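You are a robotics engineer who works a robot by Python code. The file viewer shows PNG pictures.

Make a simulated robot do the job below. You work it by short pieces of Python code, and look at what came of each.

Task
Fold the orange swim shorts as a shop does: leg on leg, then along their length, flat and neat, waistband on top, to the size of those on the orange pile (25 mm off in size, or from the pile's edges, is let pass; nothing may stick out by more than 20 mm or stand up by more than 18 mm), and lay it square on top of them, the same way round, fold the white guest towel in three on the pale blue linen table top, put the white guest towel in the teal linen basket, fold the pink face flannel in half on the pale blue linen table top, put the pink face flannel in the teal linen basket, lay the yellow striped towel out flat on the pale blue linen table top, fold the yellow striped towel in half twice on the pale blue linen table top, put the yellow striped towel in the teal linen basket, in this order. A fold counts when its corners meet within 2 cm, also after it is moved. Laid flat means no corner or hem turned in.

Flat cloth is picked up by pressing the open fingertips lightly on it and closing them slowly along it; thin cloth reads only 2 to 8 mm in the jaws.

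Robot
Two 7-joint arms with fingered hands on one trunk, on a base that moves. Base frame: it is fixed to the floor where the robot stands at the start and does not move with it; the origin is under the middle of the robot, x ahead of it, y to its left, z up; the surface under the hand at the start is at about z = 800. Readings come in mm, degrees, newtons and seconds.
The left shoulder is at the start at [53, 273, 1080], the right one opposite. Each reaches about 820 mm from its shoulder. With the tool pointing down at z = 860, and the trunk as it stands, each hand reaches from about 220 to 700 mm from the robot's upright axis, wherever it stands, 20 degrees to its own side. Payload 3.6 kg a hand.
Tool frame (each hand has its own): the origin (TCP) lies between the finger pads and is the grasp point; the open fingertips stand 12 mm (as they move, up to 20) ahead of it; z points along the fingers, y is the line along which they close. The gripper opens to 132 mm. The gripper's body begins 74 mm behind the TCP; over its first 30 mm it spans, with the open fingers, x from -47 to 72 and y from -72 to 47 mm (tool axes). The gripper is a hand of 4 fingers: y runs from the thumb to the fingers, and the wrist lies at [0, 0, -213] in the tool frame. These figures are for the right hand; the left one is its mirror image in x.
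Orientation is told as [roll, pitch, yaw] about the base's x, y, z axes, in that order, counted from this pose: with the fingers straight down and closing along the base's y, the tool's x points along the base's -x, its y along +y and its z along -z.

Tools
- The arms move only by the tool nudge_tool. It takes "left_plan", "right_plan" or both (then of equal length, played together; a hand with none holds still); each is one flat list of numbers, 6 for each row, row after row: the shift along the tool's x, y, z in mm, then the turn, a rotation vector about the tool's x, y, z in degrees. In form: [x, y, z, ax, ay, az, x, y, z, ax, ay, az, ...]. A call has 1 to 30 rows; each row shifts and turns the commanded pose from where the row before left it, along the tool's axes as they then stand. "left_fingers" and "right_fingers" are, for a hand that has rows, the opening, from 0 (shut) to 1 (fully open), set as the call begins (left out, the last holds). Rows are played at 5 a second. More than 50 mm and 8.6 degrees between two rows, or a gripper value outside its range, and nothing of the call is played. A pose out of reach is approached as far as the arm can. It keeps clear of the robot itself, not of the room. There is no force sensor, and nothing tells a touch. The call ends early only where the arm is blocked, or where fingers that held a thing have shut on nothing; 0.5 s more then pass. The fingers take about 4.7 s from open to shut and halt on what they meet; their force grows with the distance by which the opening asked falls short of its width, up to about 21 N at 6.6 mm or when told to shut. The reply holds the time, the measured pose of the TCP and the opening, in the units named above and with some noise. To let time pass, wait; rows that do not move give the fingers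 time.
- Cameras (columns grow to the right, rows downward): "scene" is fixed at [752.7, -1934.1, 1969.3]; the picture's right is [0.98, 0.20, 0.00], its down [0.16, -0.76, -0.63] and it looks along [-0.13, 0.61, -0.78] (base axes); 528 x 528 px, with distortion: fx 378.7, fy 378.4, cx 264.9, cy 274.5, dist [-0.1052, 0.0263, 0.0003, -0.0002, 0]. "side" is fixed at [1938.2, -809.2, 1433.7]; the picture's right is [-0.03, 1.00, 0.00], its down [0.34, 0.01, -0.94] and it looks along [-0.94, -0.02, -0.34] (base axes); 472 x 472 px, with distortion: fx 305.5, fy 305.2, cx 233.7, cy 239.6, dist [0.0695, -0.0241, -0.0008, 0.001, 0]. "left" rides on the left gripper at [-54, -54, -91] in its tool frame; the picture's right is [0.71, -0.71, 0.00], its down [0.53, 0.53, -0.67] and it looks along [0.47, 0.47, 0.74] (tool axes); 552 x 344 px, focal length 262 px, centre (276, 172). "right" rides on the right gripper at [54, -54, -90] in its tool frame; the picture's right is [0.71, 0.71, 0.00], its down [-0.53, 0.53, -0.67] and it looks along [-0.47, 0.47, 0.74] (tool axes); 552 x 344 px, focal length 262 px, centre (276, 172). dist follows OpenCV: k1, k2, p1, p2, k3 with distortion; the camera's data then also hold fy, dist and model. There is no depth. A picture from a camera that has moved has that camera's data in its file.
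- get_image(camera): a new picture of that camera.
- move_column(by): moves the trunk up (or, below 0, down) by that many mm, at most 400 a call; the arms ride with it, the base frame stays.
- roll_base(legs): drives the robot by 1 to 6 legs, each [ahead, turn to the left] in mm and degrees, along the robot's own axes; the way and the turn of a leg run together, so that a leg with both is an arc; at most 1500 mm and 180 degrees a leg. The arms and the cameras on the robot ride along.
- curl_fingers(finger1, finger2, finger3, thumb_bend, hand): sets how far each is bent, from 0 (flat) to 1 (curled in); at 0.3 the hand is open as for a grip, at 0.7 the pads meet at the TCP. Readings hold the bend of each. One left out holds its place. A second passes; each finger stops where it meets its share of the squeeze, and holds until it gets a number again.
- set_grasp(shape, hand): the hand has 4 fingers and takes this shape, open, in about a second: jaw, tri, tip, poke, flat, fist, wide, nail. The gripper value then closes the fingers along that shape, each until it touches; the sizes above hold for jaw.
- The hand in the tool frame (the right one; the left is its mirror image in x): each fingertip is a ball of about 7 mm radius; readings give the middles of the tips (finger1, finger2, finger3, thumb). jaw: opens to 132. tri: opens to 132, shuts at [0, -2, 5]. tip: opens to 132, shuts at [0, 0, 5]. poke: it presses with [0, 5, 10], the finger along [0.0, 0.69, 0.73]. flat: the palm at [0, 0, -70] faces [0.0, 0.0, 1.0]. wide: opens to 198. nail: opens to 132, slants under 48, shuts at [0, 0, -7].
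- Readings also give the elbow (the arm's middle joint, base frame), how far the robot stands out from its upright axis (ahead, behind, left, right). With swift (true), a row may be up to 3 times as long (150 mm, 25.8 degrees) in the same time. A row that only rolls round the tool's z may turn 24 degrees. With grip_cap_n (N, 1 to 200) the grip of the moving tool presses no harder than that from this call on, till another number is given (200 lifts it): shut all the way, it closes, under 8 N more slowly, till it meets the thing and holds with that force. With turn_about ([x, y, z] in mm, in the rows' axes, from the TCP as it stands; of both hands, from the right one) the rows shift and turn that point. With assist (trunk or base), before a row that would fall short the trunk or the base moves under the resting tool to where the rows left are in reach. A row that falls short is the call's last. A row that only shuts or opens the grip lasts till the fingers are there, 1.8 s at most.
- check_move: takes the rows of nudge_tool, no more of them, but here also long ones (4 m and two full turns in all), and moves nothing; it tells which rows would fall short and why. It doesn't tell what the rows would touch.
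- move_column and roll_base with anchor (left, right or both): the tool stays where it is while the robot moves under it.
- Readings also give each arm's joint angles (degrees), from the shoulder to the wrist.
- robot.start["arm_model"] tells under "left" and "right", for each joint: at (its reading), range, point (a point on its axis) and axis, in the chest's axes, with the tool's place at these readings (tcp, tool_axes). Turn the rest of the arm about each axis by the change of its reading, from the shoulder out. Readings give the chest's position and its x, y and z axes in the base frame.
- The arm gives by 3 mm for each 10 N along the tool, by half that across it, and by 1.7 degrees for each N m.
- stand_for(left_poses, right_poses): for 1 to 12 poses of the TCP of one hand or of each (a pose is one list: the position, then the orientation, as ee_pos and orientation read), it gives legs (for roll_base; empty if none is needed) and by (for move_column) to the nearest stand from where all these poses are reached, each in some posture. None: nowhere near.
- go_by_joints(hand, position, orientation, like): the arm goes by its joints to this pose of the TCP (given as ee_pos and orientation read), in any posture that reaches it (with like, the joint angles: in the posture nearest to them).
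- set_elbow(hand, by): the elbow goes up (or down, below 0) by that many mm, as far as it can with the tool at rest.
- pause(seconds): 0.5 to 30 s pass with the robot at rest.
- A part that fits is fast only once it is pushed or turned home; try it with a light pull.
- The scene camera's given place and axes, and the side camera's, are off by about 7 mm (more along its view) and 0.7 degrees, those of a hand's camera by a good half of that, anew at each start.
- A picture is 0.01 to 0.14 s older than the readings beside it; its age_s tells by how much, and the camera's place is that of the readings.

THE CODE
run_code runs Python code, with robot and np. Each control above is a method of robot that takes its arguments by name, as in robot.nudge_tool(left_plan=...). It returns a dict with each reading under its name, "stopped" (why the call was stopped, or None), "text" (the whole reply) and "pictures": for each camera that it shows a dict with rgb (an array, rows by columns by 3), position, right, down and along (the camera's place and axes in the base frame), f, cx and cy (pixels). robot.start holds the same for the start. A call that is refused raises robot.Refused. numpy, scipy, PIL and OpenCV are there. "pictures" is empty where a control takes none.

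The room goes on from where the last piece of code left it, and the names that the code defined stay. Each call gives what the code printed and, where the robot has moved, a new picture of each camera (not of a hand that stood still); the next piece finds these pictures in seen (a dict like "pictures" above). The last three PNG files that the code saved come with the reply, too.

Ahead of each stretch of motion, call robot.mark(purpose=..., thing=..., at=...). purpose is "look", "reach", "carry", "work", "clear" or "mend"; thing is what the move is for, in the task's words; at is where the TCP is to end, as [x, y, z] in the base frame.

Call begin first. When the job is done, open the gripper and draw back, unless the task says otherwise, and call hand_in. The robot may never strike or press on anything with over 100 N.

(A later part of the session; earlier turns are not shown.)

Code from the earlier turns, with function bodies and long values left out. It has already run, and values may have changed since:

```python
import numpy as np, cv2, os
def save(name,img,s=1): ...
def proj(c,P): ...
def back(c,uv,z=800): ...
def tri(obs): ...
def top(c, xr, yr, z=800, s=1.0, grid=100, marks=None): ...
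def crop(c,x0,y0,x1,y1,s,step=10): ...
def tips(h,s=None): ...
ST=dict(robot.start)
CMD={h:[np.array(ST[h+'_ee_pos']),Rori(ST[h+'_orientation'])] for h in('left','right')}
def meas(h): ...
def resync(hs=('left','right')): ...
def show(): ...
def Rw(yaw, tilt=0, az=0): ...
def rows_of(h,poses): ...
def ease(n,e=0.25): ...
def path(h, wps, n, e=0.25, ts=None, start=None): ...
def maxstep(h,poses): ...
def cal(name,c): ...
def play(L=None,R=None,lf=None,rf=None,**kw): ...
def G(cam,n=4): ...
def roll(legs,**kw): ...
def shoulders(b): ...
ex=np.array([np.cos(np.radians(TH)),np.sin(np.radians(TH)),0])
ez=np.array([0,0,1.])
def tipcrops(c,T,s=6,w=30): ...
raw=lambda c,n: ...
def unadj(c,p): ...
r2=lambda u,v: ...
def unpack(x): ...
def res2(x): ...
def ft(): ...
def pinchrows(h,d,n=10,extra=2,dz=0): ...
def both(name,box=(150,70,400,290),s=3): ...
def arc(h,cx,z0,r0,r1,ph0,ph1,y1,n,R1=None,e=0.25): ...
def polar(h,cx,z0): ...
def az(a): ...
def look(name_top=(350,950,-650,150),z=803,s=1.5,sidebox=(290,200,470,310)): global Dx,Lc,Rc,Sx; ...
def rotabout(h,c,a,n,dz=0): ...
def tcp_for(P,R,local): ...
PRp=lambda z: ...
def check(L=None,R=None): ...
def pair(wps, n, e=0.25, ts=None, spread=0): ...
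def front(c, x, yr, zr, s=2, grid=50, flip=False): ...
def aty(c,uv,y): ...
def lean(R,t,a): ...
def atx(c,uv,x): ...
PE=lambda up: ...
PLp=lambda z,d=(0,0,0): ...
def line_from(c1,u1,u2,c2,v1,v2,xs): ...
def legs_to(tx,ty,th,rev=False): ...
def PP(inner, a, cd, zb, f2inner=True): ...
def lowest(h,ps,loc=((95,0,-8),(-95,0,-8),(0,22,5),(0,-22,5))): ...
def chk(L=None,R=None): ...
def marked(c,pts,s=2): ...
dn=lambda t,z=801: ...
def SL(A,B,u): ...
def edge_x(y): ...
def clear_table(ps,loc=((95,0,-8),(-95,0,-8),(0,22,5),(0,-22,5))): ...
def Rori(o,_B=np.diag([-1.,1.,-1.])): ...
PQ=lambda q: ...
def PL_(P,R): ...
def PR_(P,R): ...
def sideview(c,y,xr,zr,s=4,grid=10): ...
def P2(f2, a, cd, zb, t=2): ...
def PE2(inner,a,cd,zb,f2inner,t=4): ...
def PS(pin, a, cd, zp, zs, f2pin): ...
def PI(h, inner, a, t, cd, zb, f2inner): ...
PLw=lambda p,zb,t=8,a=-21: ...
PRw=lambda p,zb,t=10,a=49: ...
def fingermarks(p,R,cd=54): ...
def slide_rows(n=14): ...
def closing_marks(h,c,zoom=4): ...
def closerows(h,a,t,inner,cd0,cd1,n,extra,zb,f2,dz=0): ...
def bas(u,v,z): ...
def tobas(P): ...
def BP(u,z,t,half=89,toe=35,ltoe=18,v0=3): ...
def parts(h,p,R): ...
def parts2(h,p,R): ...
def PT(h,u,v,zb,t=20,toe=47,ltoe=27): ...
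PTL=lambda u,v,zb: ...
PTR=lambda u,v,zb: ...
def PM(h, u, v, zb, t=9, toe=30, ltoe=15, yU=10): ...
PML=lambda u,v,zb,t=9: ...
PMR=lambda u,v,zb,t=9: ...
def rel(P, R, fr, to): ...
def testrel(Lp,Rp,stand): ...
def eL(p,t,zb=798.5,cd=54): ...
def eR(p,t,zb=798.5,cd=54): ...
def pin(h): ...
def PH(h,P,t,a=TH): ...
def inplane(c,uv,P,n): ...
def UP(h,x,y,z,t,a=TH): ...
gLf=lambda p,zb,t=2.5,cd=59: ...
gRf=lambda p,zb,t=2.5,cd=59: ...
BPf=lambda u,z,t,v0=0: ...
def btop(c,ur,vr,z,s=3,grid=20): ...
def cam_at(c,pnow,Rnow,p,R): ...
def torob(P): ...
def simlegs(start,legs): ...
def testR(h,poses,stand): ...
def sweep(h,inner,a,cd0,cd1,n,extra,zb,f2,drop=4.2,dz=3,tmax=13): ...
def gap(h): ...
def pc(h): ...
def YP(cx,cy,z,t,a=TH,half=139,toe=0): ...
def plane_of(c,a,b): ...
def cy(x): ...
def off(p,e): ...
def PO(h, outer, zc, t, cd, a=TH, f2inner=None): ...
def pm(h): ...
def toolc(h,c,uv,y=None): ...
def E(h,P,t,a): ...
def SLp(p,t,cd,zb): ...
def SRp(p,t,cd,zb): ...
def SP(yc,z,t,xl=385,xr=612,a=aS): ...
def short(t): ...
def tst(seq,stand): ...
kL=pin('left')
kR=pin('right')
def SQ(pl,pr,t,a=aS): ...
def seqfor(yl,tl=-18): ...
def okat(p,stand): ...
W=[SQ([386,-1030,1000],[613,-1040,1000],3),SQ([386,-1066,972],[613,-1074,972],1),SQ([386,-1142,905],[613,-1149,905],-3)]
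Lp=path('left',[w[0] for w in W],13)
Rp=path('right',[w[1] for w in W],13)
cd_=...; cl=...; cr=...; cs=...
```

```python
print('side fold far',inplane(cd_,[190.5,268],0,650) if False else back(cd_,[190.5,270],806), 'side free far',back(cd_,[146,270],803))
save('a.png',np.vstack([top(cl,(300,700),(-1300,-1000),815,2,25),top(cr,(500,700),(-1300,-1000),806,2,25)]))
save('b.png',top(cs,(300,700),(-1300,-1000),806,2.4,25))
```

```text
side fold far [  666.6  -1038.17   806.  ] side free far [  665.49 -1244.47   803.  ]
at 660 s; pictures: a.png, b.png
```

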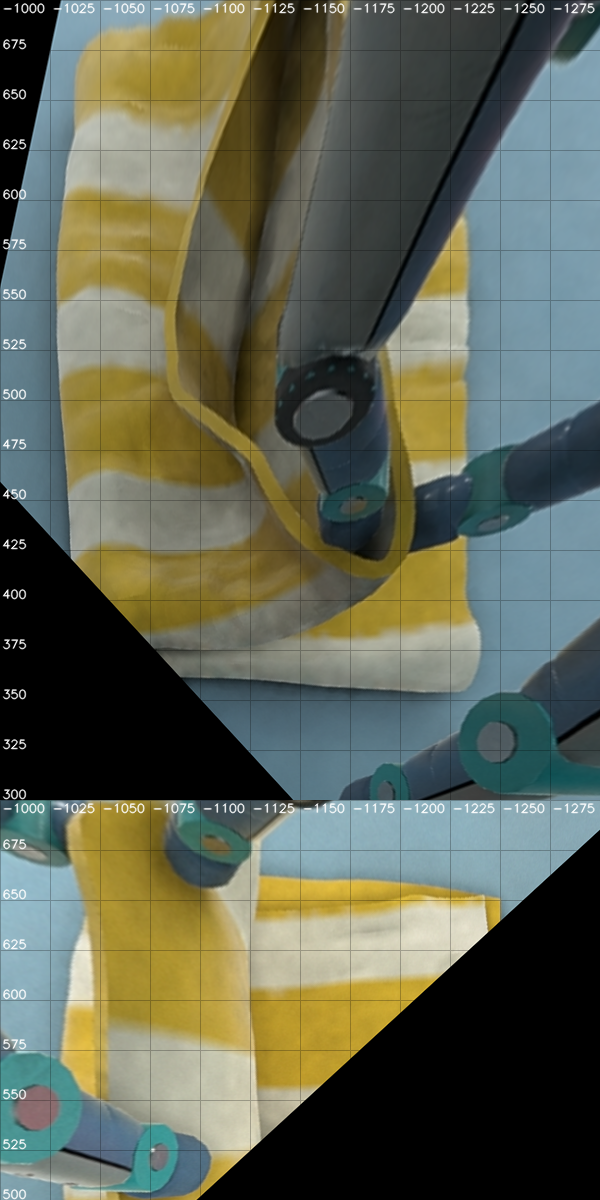

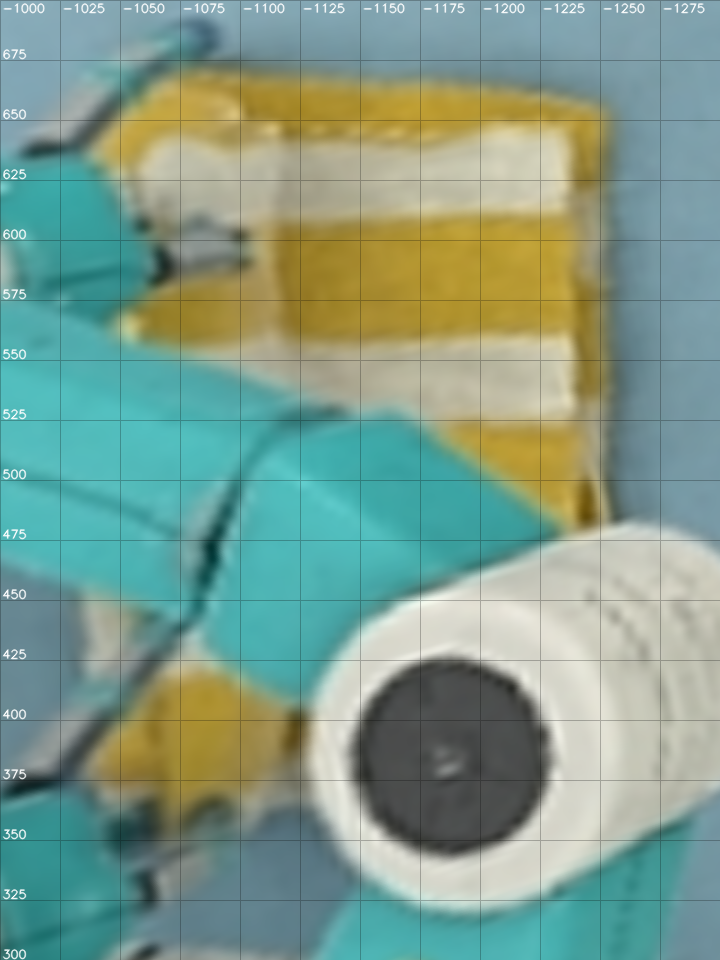

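```python
for (y,z,t) in[(-1160,890,-1),(-1170,882,0),(-1175,878,2),(-1180,875,3),(-1240,830,-18),(-1255,830,-18),(-1270,830,-15),(-1290,840,-6)]:
    p=SQ([386,y,z],[613,y-7,z],t)
    print((y,z,t),[(hd,okat(p,(91.3,-1056.2,hd))) for hd in(6.3,-18,-21,-24,-27)])
print(ST['stands out'],edge_x(-975))
```

```text
(-1160, 890, -1) [(6.3, '.'), (-18, '.'), (-21, '.'), (-24, 'R'), (-27, 'R')]
(-1170, 882, 0) [(6.3, '.'), (-18, '.'), (-21, '.'), (-24, 'R'), (-27, 'R')]
(-1175, 878, 2) [(6.3, '.'), (-18, '.'), (-21, '.'), (-24, 'R'), (-27, 'R')]
(-1180, 875, 3) [(6.3, '.'), (-18, '.'), (-21, '.'), (-24, 'R'), (-27, 'R')]
(-1240, 830, -18) [(6.3, 'L'), (-18, '.'), (-21, '.'), (-24, '.'), (-27, 'R')]
(-1255, 830, -18) [(6.3, 'L'), (-18, 'L'), (-21, '.'), (-24, '.'), (-27, 'R')]
(-1270, 830, -15) [(6.3, 'L'), (-18, 'L'), (-21, '.'), (-24, '.'), (-27, 'R')]
(-1290, 840, -6) [(6.3, 'L'), (-18, '.'), (-21, '.'), (-24, '.'), (-27, 'R')]
[590.0, 260.0, 350.0, 470.0] 306.2761427676894
at 660 s; pictures: scene, side
```

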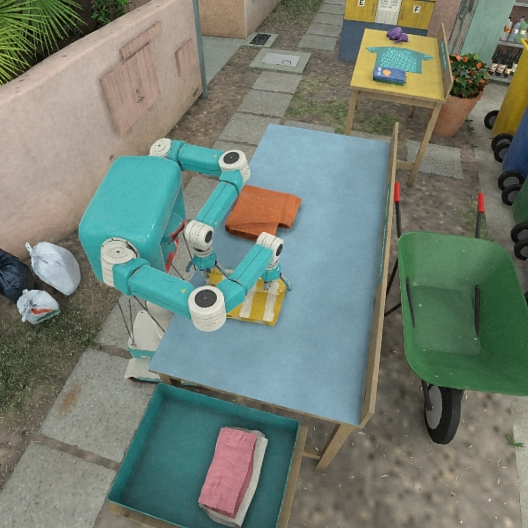

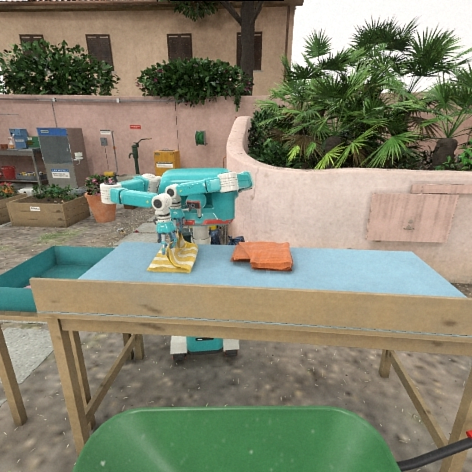

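```python
p=(tuple(CMD['left']),tuple(CMD['right']))
res=[(hd,okat(p,(91.3,-1056.2,hd))) for hd in(-19,-20,-21)];print(res)
hd=min([h for h,o in res if o=='.'] or [-18]);hd=max(hd,-20)
robot.mark(purpose='work',thing='yellow striped towel',at=[500,-1238,830])
r=roll([[0,hd-6.3]],anchor='both');print(r['stopped'],ST['robot x, y, heading'],ST['chest position'])
print(pm('left'),pm('right'),gap('left'),gap('right'))
cs=G('scene',6);cd_=G('side',6);cl=G('left');cr=G('right')
save('a.png',np.vstack([top(cl,(300,700),(-1300,-1000),810,2,25),top(cr,(500,700),(-1300,-1000),806,2,25)]))
save('c.png',np.vstack([cv2.resize(cl['rgb'],None,fx=1.6,fy=1.6),cv2.resize(cr['rgb'],None,fx=1.6,fy=1.6)]))
```

```text
[(-19, '.'), (-20, '.'), (-21, 'R')]
None [89.3, -1061.4, -20.2] [123.6, -1066.3, 1112.7]
[  387.7  -1144.42   903.17] [  613.56 -1155.11   903.56] 13.7 14.7
at 666 s; pictures: scene, right, side, a.png, c.png
```

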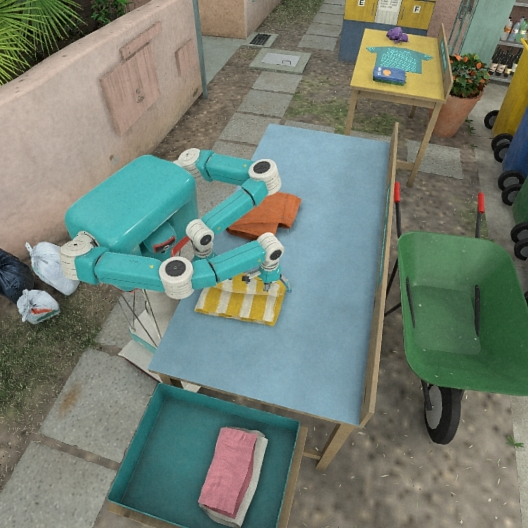

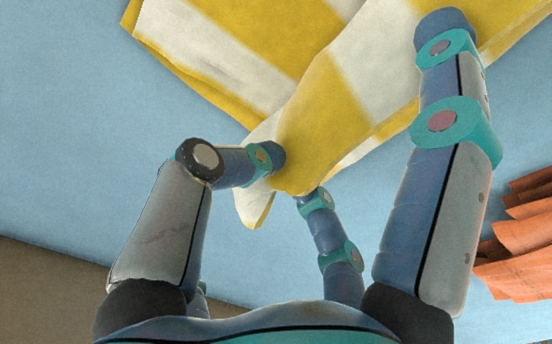

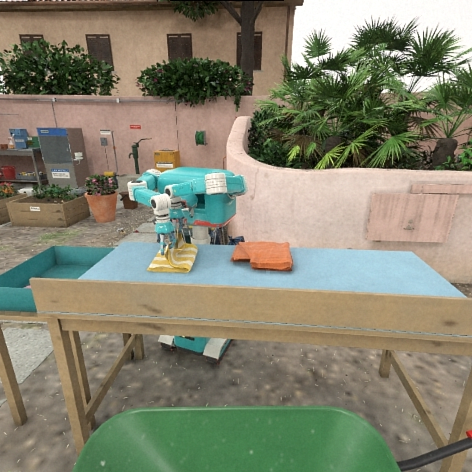

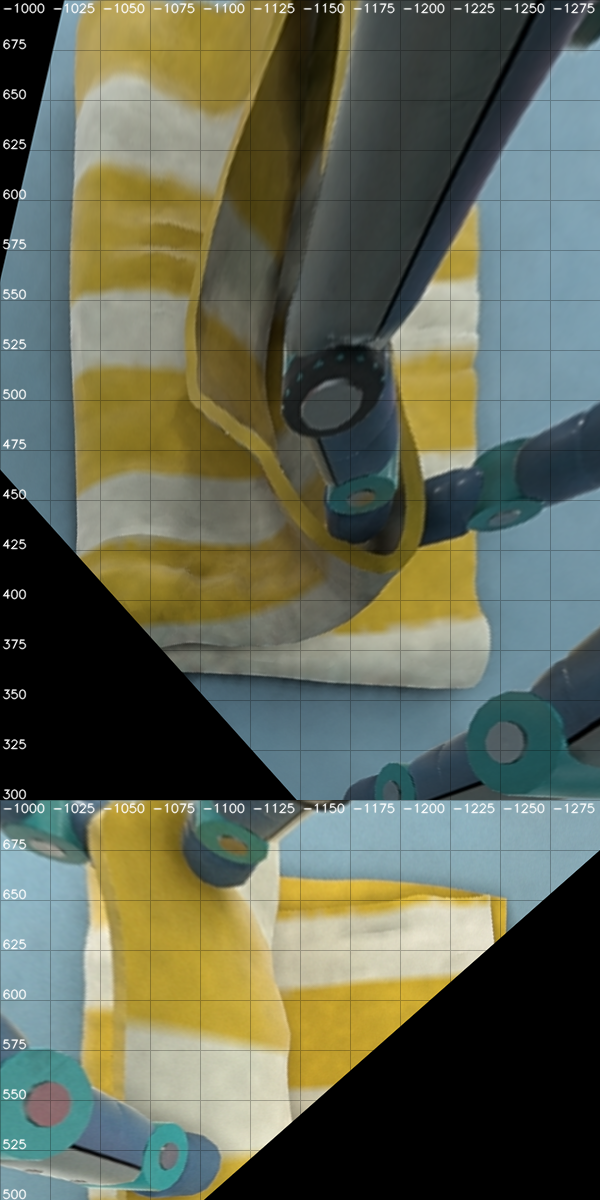

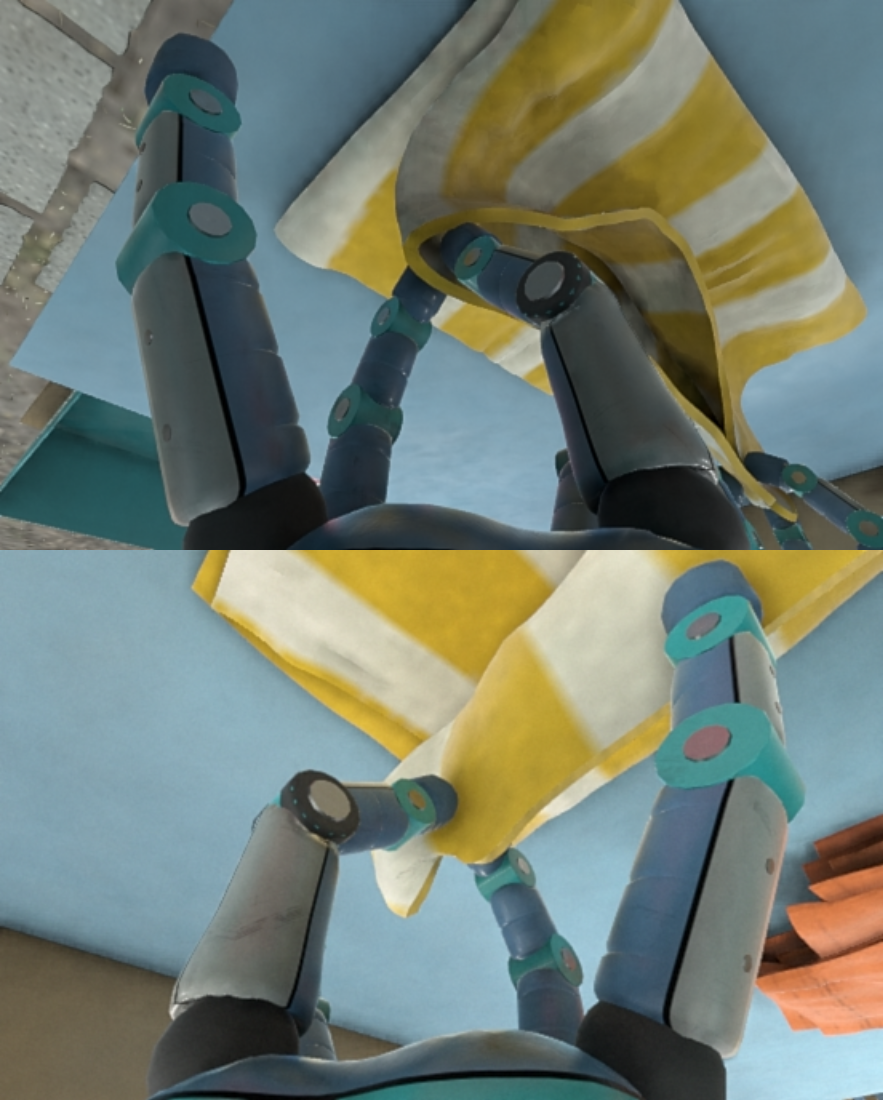

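```python
cur=tuple(ST['robot x, y, heading'])
robot.mark(purpose='work',thing='yellow striped towel',at=[500,-1232,830])
W=[SQ([386,-1178,893],[613,-1186,893],-7),SQ([386,-1208,866],[613,-1216,866],-12)]
Lp=path('left',[w[0] for w in W],9);Rp=path('right',[w[1] for w in W],9)
def shots(zt=810):
    global cs,cd_,cl,cr
    cs=G('scene',6);cd_=G('side',6);cl=G('left');cr=G('right')
    u=proj(cs,[500,-1170,830]);u2=proj(cd_,[500,-1170,830])
    a=crop(cs,int(u[0])-65,int(u[1])-50,int(u[0])+68,int(u[1])+45,6)
    b=crop(cd_,int(u2[0])-40,int(u2[1])-32,int(u2[0])+40,int(u2[1])+25,10)
    save('a.png',np.hstack([a,b]))
    save('b.png',np.hstack([top(cl,(300,700),(-1320,-1020),zt,2,25),top(cr,(300,700),(-1320,-1020),806,2,25)]))
    save('c.png',np.vstack([cv2.resize(cl['rgb'],None,fx=1.6,fy=1.6),cv2.resize(cr['rgb'],None,fx=1.6,fy=1.6)]))
if check(Lp,Rp):
    play(Lp,Rp)
    print(pm('left'),pm('right'),gap('left'),gap('right'),ST['chest position'])
    shots()
```

```text
left n 9 max step 10.0 1.2
right n 9 max step 9.6 1.3
every row is in reach
[  386.23 -1208.88   865.9 ] [  611.84 -1218.72   866.21] 13.7 14.7 [123.8, -1066.5, 1112.7]
at 669 s; pictures: scene, right, left, side, a.png, b.png, c.png
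```

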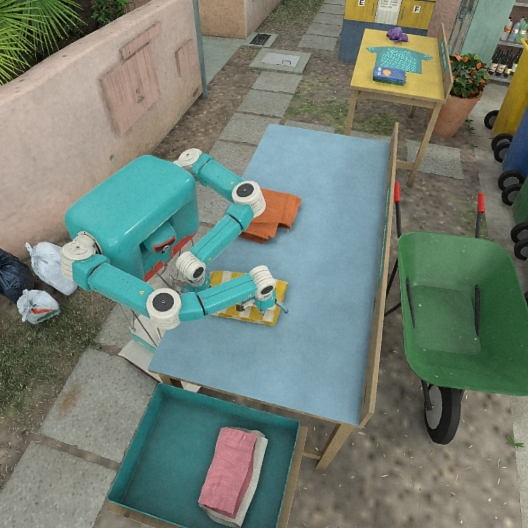

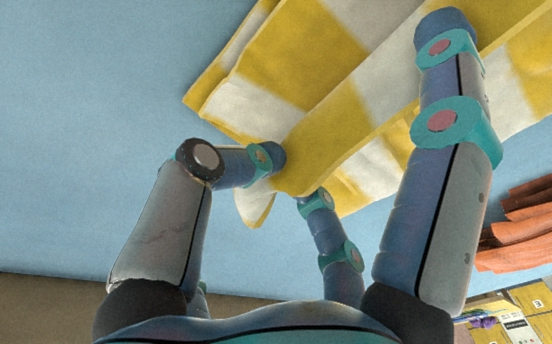

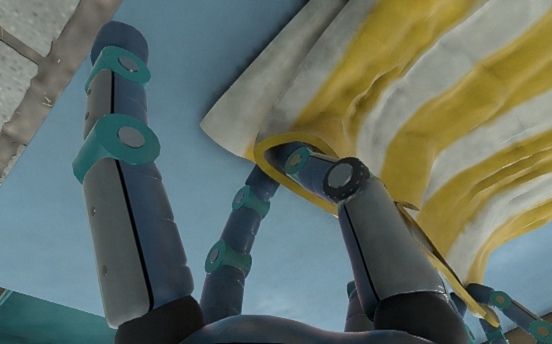

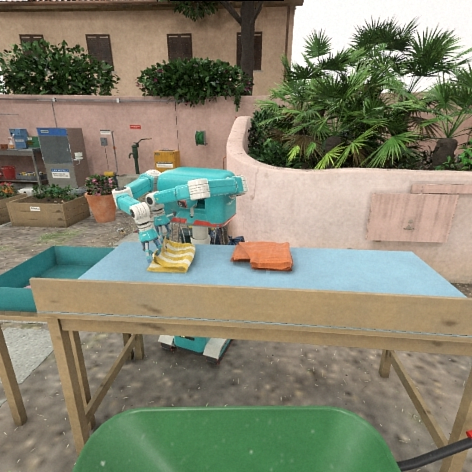

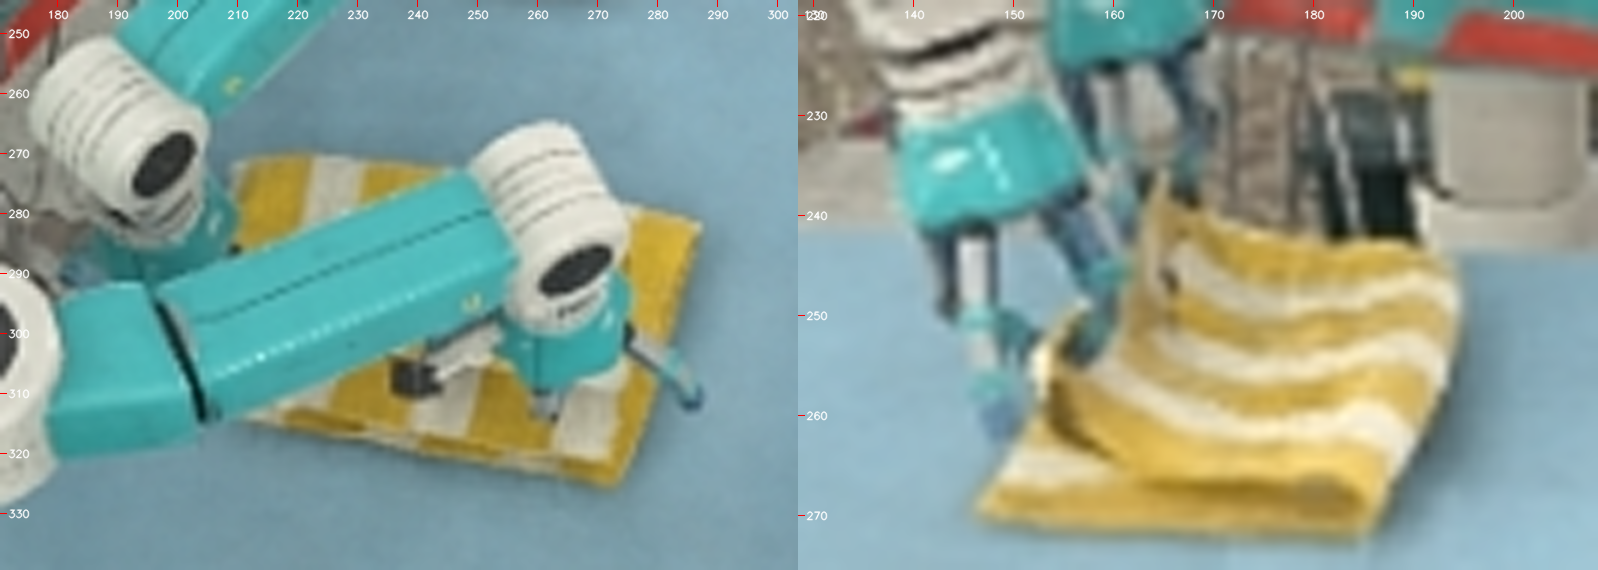

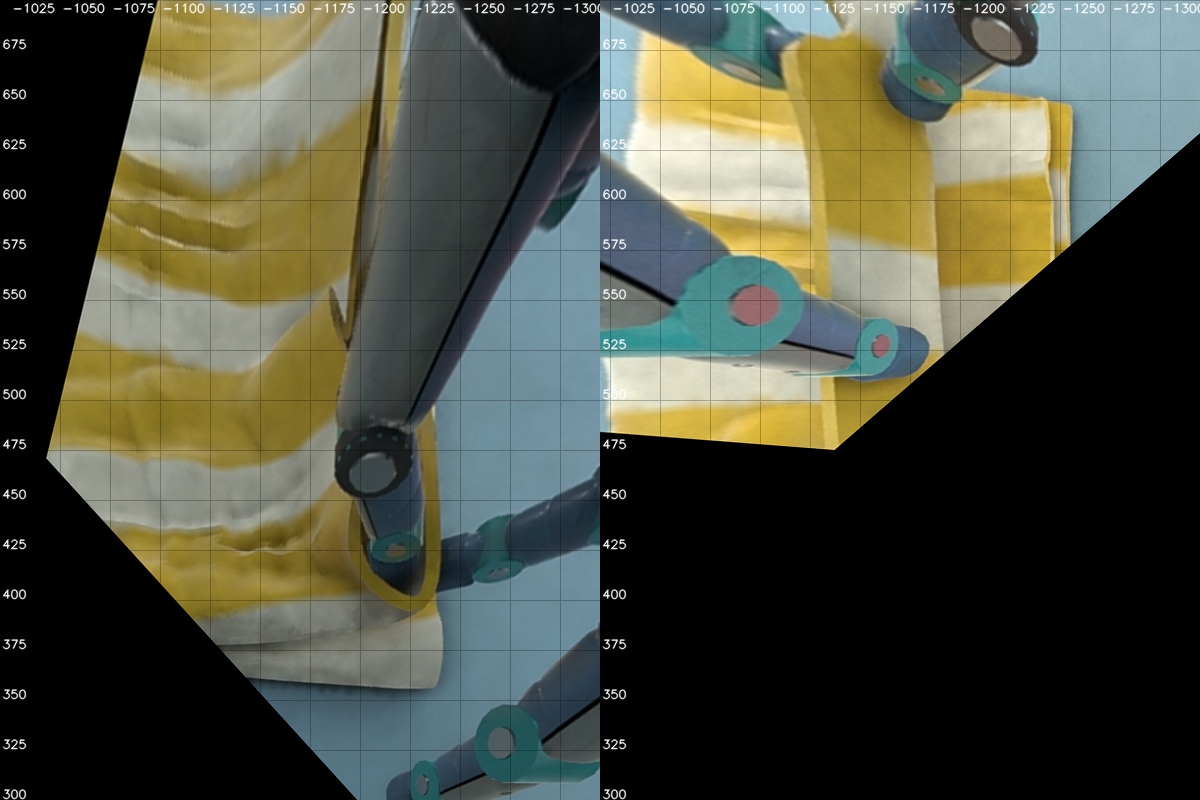

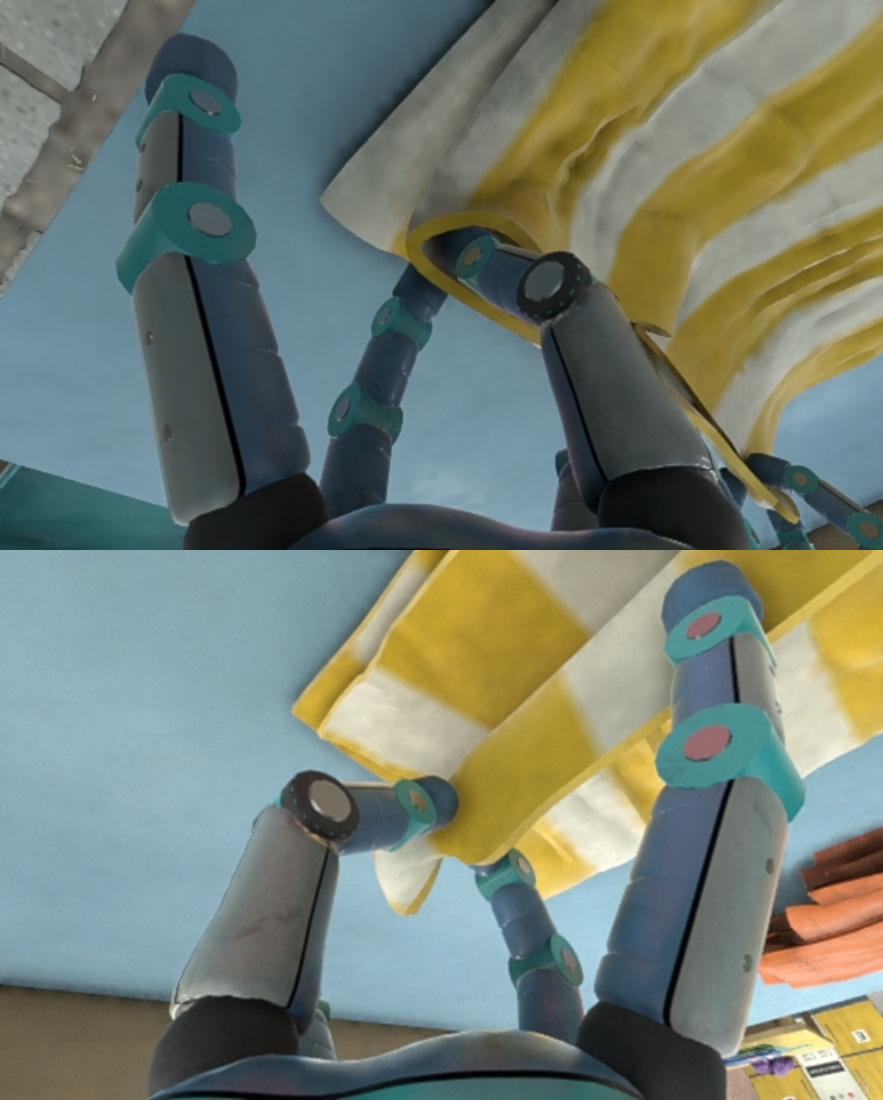

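```python
def intool(h,c,uv,yt):
    p,R=meas(h);P=inplane(c,uv,p+R@np.array([0,yt,0]),R[:,1]);return (R.T@(P-p)).round(1)
save('a.png',crop(cl,230,110,400,240,6))
save('b.png',crop(cr,160,70,350,240,5))
for uv in[(269,175),(285,188),(300,197),(320,208),(335,215)]:print('L',uv,intool('left',cl,uv,kL[1]))
for uv in[(250,227),(275,190),(298,197),(320,183),(350,160),(378,135),(234,192)]:print('R',uv,intool('right',cr,uv,kR[1]))
print(back(cr,[182.5,101],803),back(cr,[198,116],811),back(cl,[200,125],808))
```

```text
L (269, 175) [-3.9  1.9 -3.7]
L (285, 188) [ 6.2  2.  -4.7]
L (300, 197) [16.7  2.  -3.5]
L (320, 208) [32.4  2.  -0.9]
L (335, 215) [46.2  2.   2.3]
R (250, 227) [-20.4   3.6 -21.5]
R (275, 190) [-5.   3.6 -9.6]
R (298, 197) [  7.7   3.7 -22. ]
R (320, 183) [ 18.4   3.6 -22.1]
R (350, 160) [ 31.8   3.6 -20.5]
R (378, 135) [ 43.5   3.6 -17.6]
R (234, 192) [-38.    3.6  11.4]
[  649.38 -1253.94   803.  ] [  648.02 -1243.81   811.  ] [  357.42 -1238.03   808.  ]
at 669 s; pictures: a.png, b.png
```

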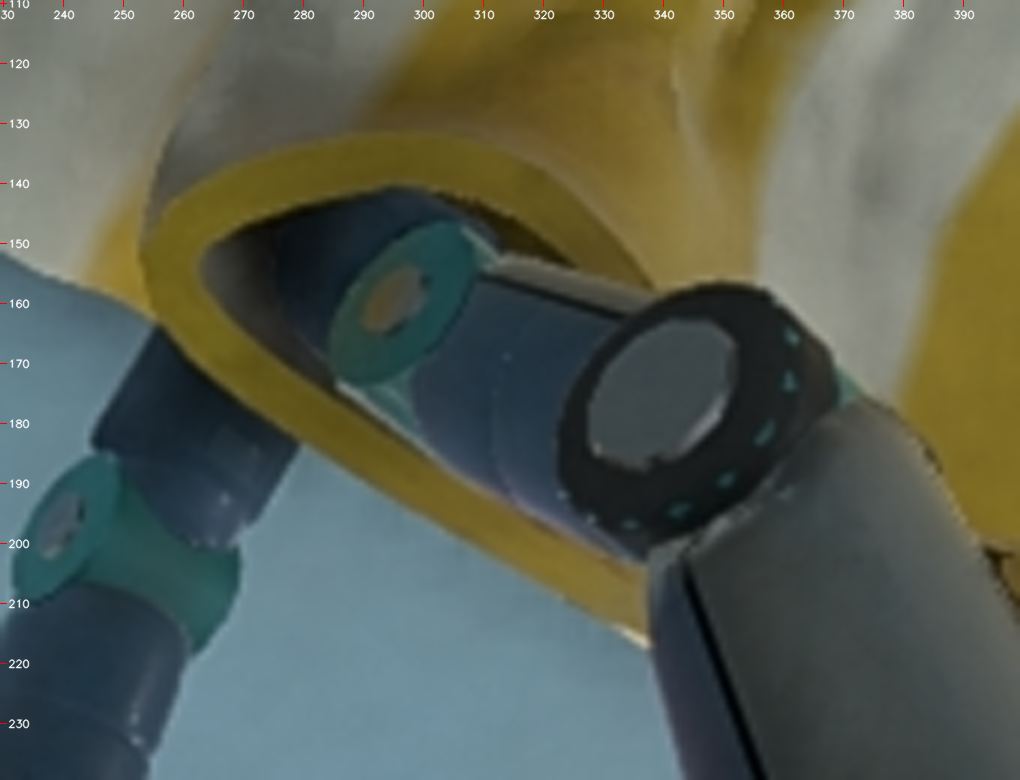

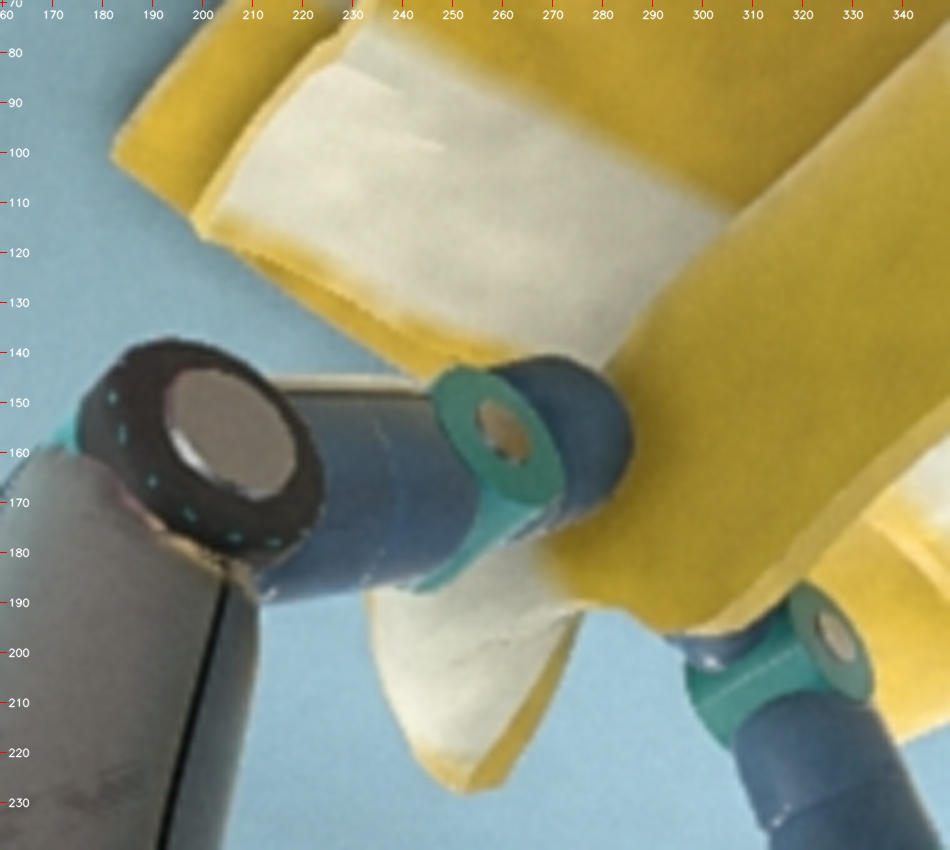

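```python
robot.mark(purpose='work',thing='yellow striped towel',at=[500,-1229,831])
W=[SQ([384,-1222,846],[613,-1226,846],-16),SQ([383,-1228,831],[613,-1231,831],-19)]
Lp=path('left',[w[0] for w in W],6);Rp=path('right',[w[1] for w in W],6)
if check(Lp,Rp):
    play(Lp,Rp)
    print(pm('left'),pm('right'),gap('left'),gap('right'),ST['chest position'])
    print(tips('left',ST).round(0),tips('right',ST).round(0))
    shots()
```

```text
left n 6 max step 8.0 1.5
right n 6 max step 7.5 1.4
every row is in reach
[  383.04 -1228.64   831.4 ] [  612.35 -1234.35   830.69] 14.1 15.7 [123.8, -1066.5, 1112.7]
[[  307. -1226.   836.]
 [  383. -1235.   832.]
 [  465. -1231.   838.]
 [  384. -1221.   835.]] [[  536. -1235.   827.]
 [  612. -1225.   831.]
 [  687. -1241.   827.]
 [  612. -1241.   829.]]
at 671 s; pictures: scene, right, left, side, a.png, b.png, c.png
```

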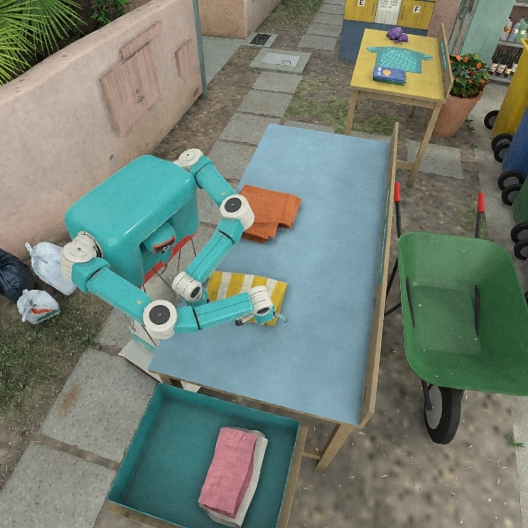

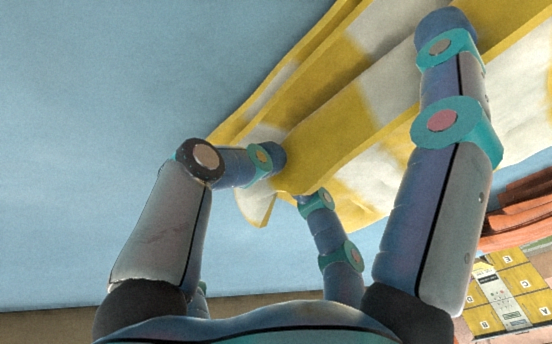

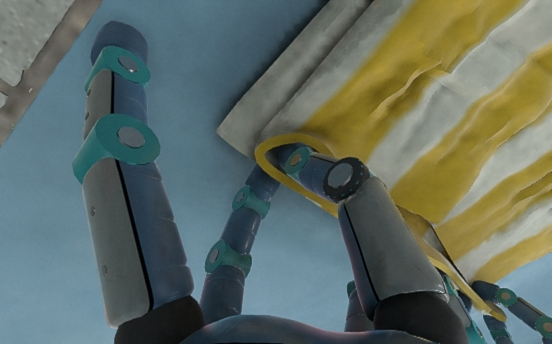

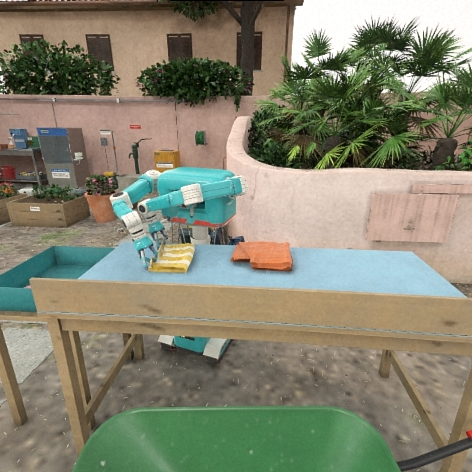

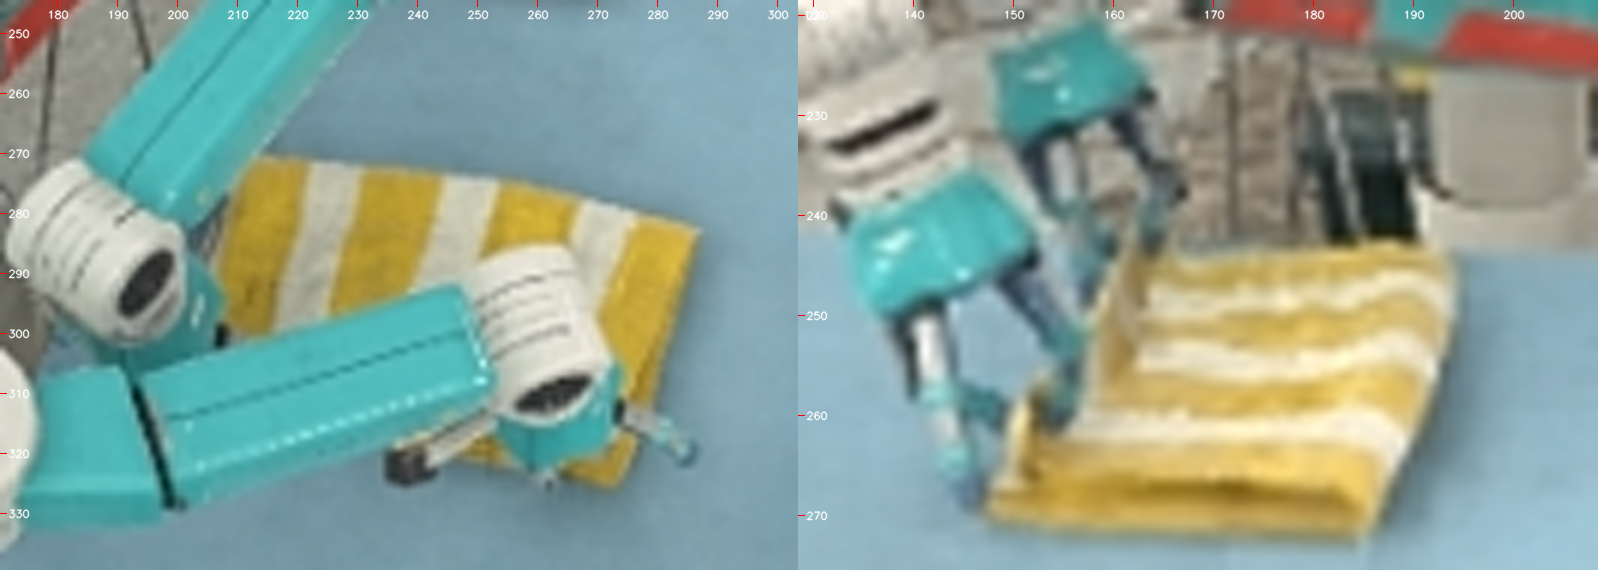

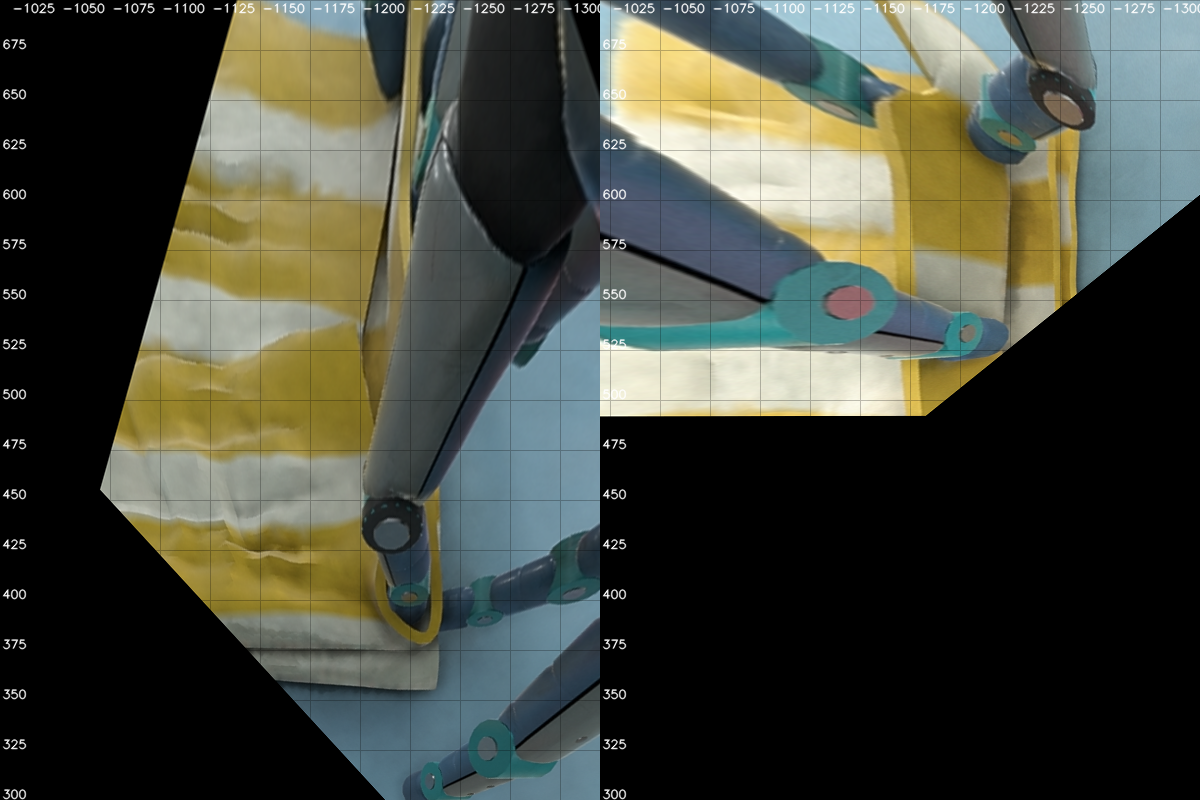

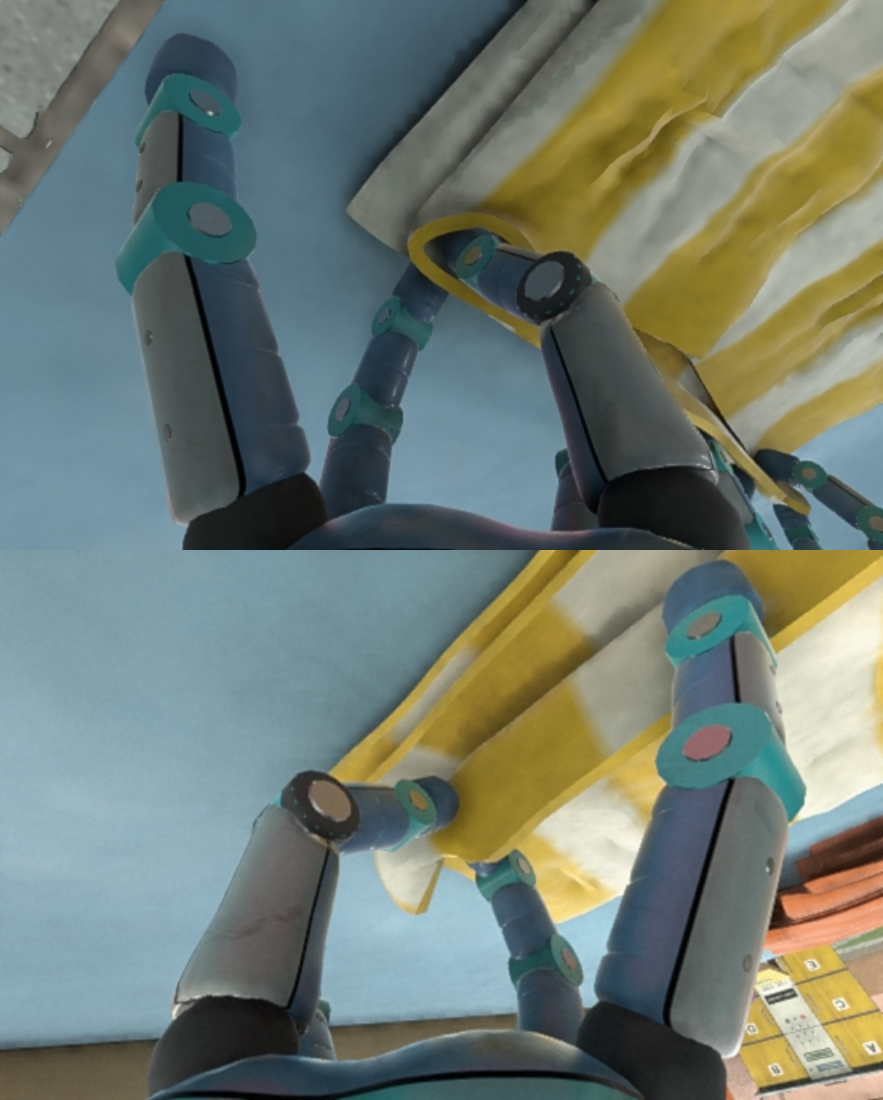

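```python
cd_=G('side',12);cs=G('scene',12)
save('a.png',np.hstack([crop(cd_,138,245,168,275,22,5),crop(cs,255,300,285,330,22,5)]))
save('b.png',crop(cl,400,220,552,344,7))
save('c.png',crop(cr,200,130,360,240,6))
```

```text
at 671 s; pictures: a.png, b.png, c.png
```

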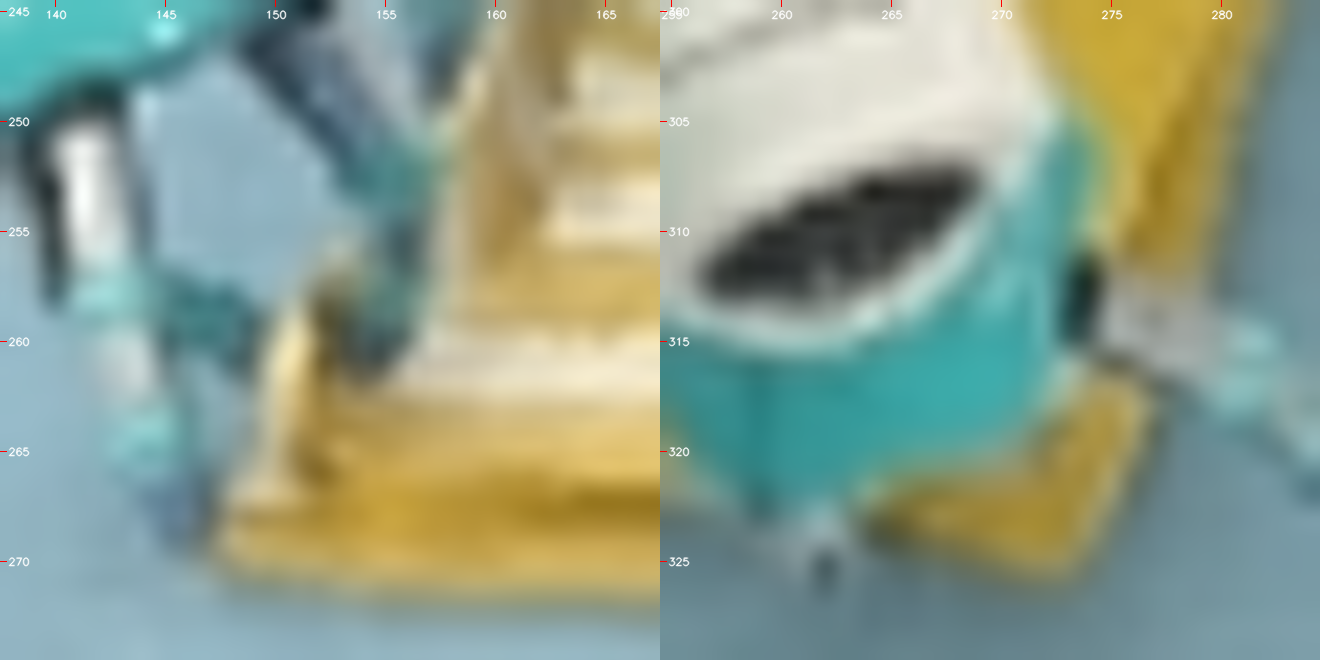

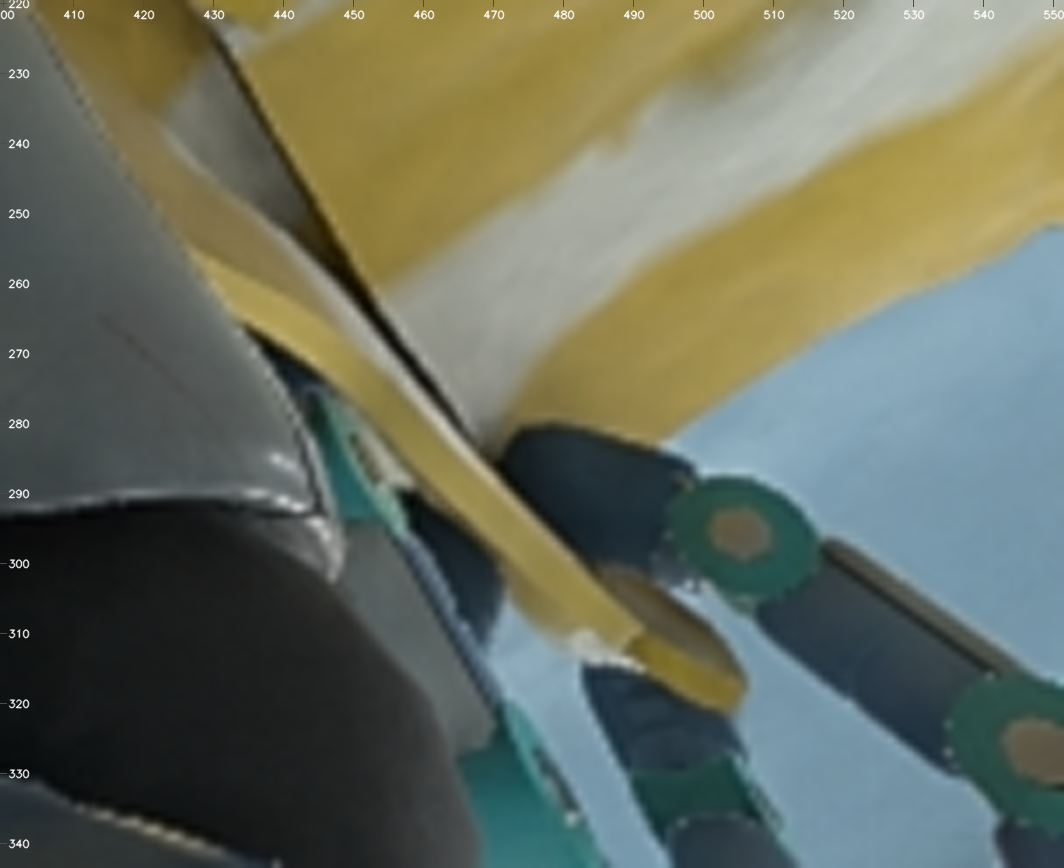

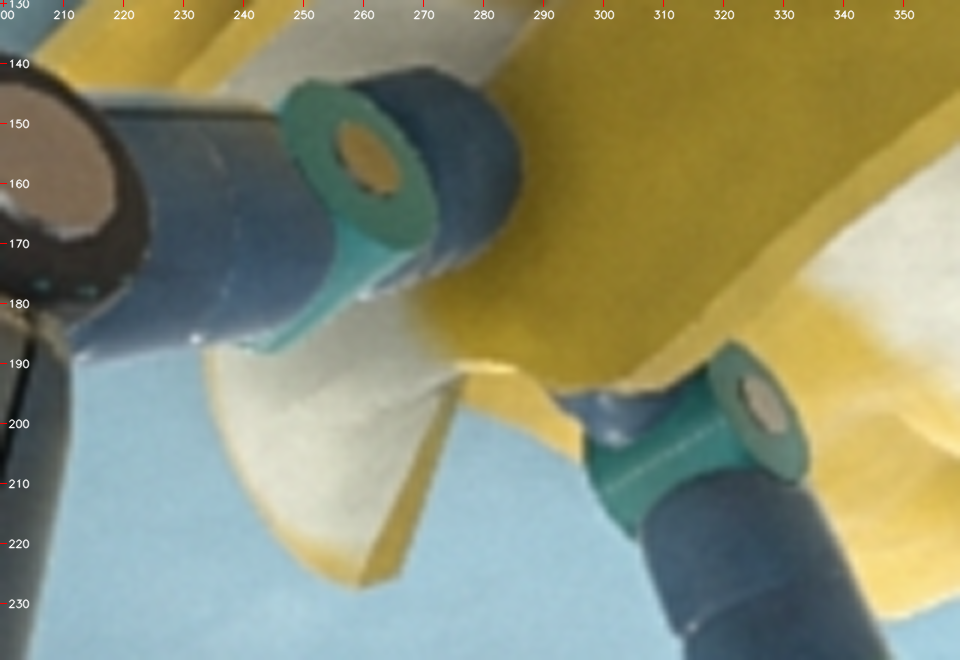

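```python
print('C3',tri([(cl,[503,321]),(cr,[262,226])]),tri([(cd_,[151,258]),(cr,[262,226])]))
print('edge at pinch',tri([(cl,[487,313]),(cr,[298,195])]))
print('pinch',pm('right'),proj(cd_,pm('right')),proj(cl,pm('right')),proj(cr,pm('right')))
print('C1 side',proj(cd_,[649.4,-1254,801]),'f3',proj(cd_,tips('right',ST)[2]),'f2',proj(cd_,tips('right',ST)[1]),proj(cl,tips('right',ST)[1]))
for uv in[(233,190),(237,207),(247,220)]:
    print(uv,[inplane(cr,uv,np.array([x,0,0.]),ex).round(1) for x in(635,645)])
for uv in[(468,285),(450,258),(430,224)]:
    print(uv,[inplane(cl,uv,np.array([0,0,z]),ez).round(1) for z in(825,835)])
```

```text
C3 (array([  643.69, -1222.76,   846.58]), [2.6, 2.6]) (array([  636.01, -1227.58,   848.99]), [2.6, 2.6])
edge at pinch (array([  614.25, -1225.74,   845.14]), [2.7, 2.7])
pinch [  612.35 -1234.35   830.69] [150.87 259.84] [459.7  301.44] [282.   168.45]
C1 side [145.02 268.84] f3 [144.9  267.32] f2 [152.77 259.77] [468.4  295.49]
(233, 190) [array([  554.5, -1316.4,   897.1]), array([  565.1, -1307.2,   888.6])]
(237, 207) [array([  554.5, -1316.4,   897.3]), array([  565.1, -1307. ,   889.9])]
(247, 220) [array([  554.5, -1316.3,   897.3]), array([  565.1, -1306.3,   890.7])]
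(468, 285) [array([  612.1, -1218.9,   825. ]), array([  587.5, -1217.7,   835. ])]
(450, 258) [array([  558.7, -1210.7,   825. ]), array([  538.7, -1210.1,   835. ])]
(430, 224) [array([  508.5, -1201.4,   825. ]), array([  492.8, -1201.7,   835. ])]
at 671 s; pictures: none, as the robot has not moved
```

```python
robot.mark(purpose='clear',thing='yellow striped towel',at=[500,-1290,890])
W=[SQ([383,-1228,831],[613,-1231,831],-19),SQ([381,-1255,835],[613,-1258,835],-13),SQ([380,-1280,846],[613,-1283,846],-7),SQ([380,-1285,885],[613,-1288,885],-5)]
Lp=[W[0][0]]*2+path('left',[w[0] for w in W[1:]],10);Rp=[W[0][1]]*2+path('right',[w[1] for w in W[1:]],10)
if check(Lp,Rp):
    play(Lp,Rp,0.2,0.2)
    print(pm('left'),pm('right'),gap('left'),gap('right'),ST['chest position'])
    shots()
```

```text
left n 12 max step 11.8 2.3
right n 12 max step 12.0 2.3
every row is in reach
[  380.13 -1285.83   886.01] [  611.56 -1290.44   884.76] 40.3 40.2 [123.8, -1066.5, 1112.2]
at 675 s; pictures: scene, right, left, side, a.png, b.png, c.png
```

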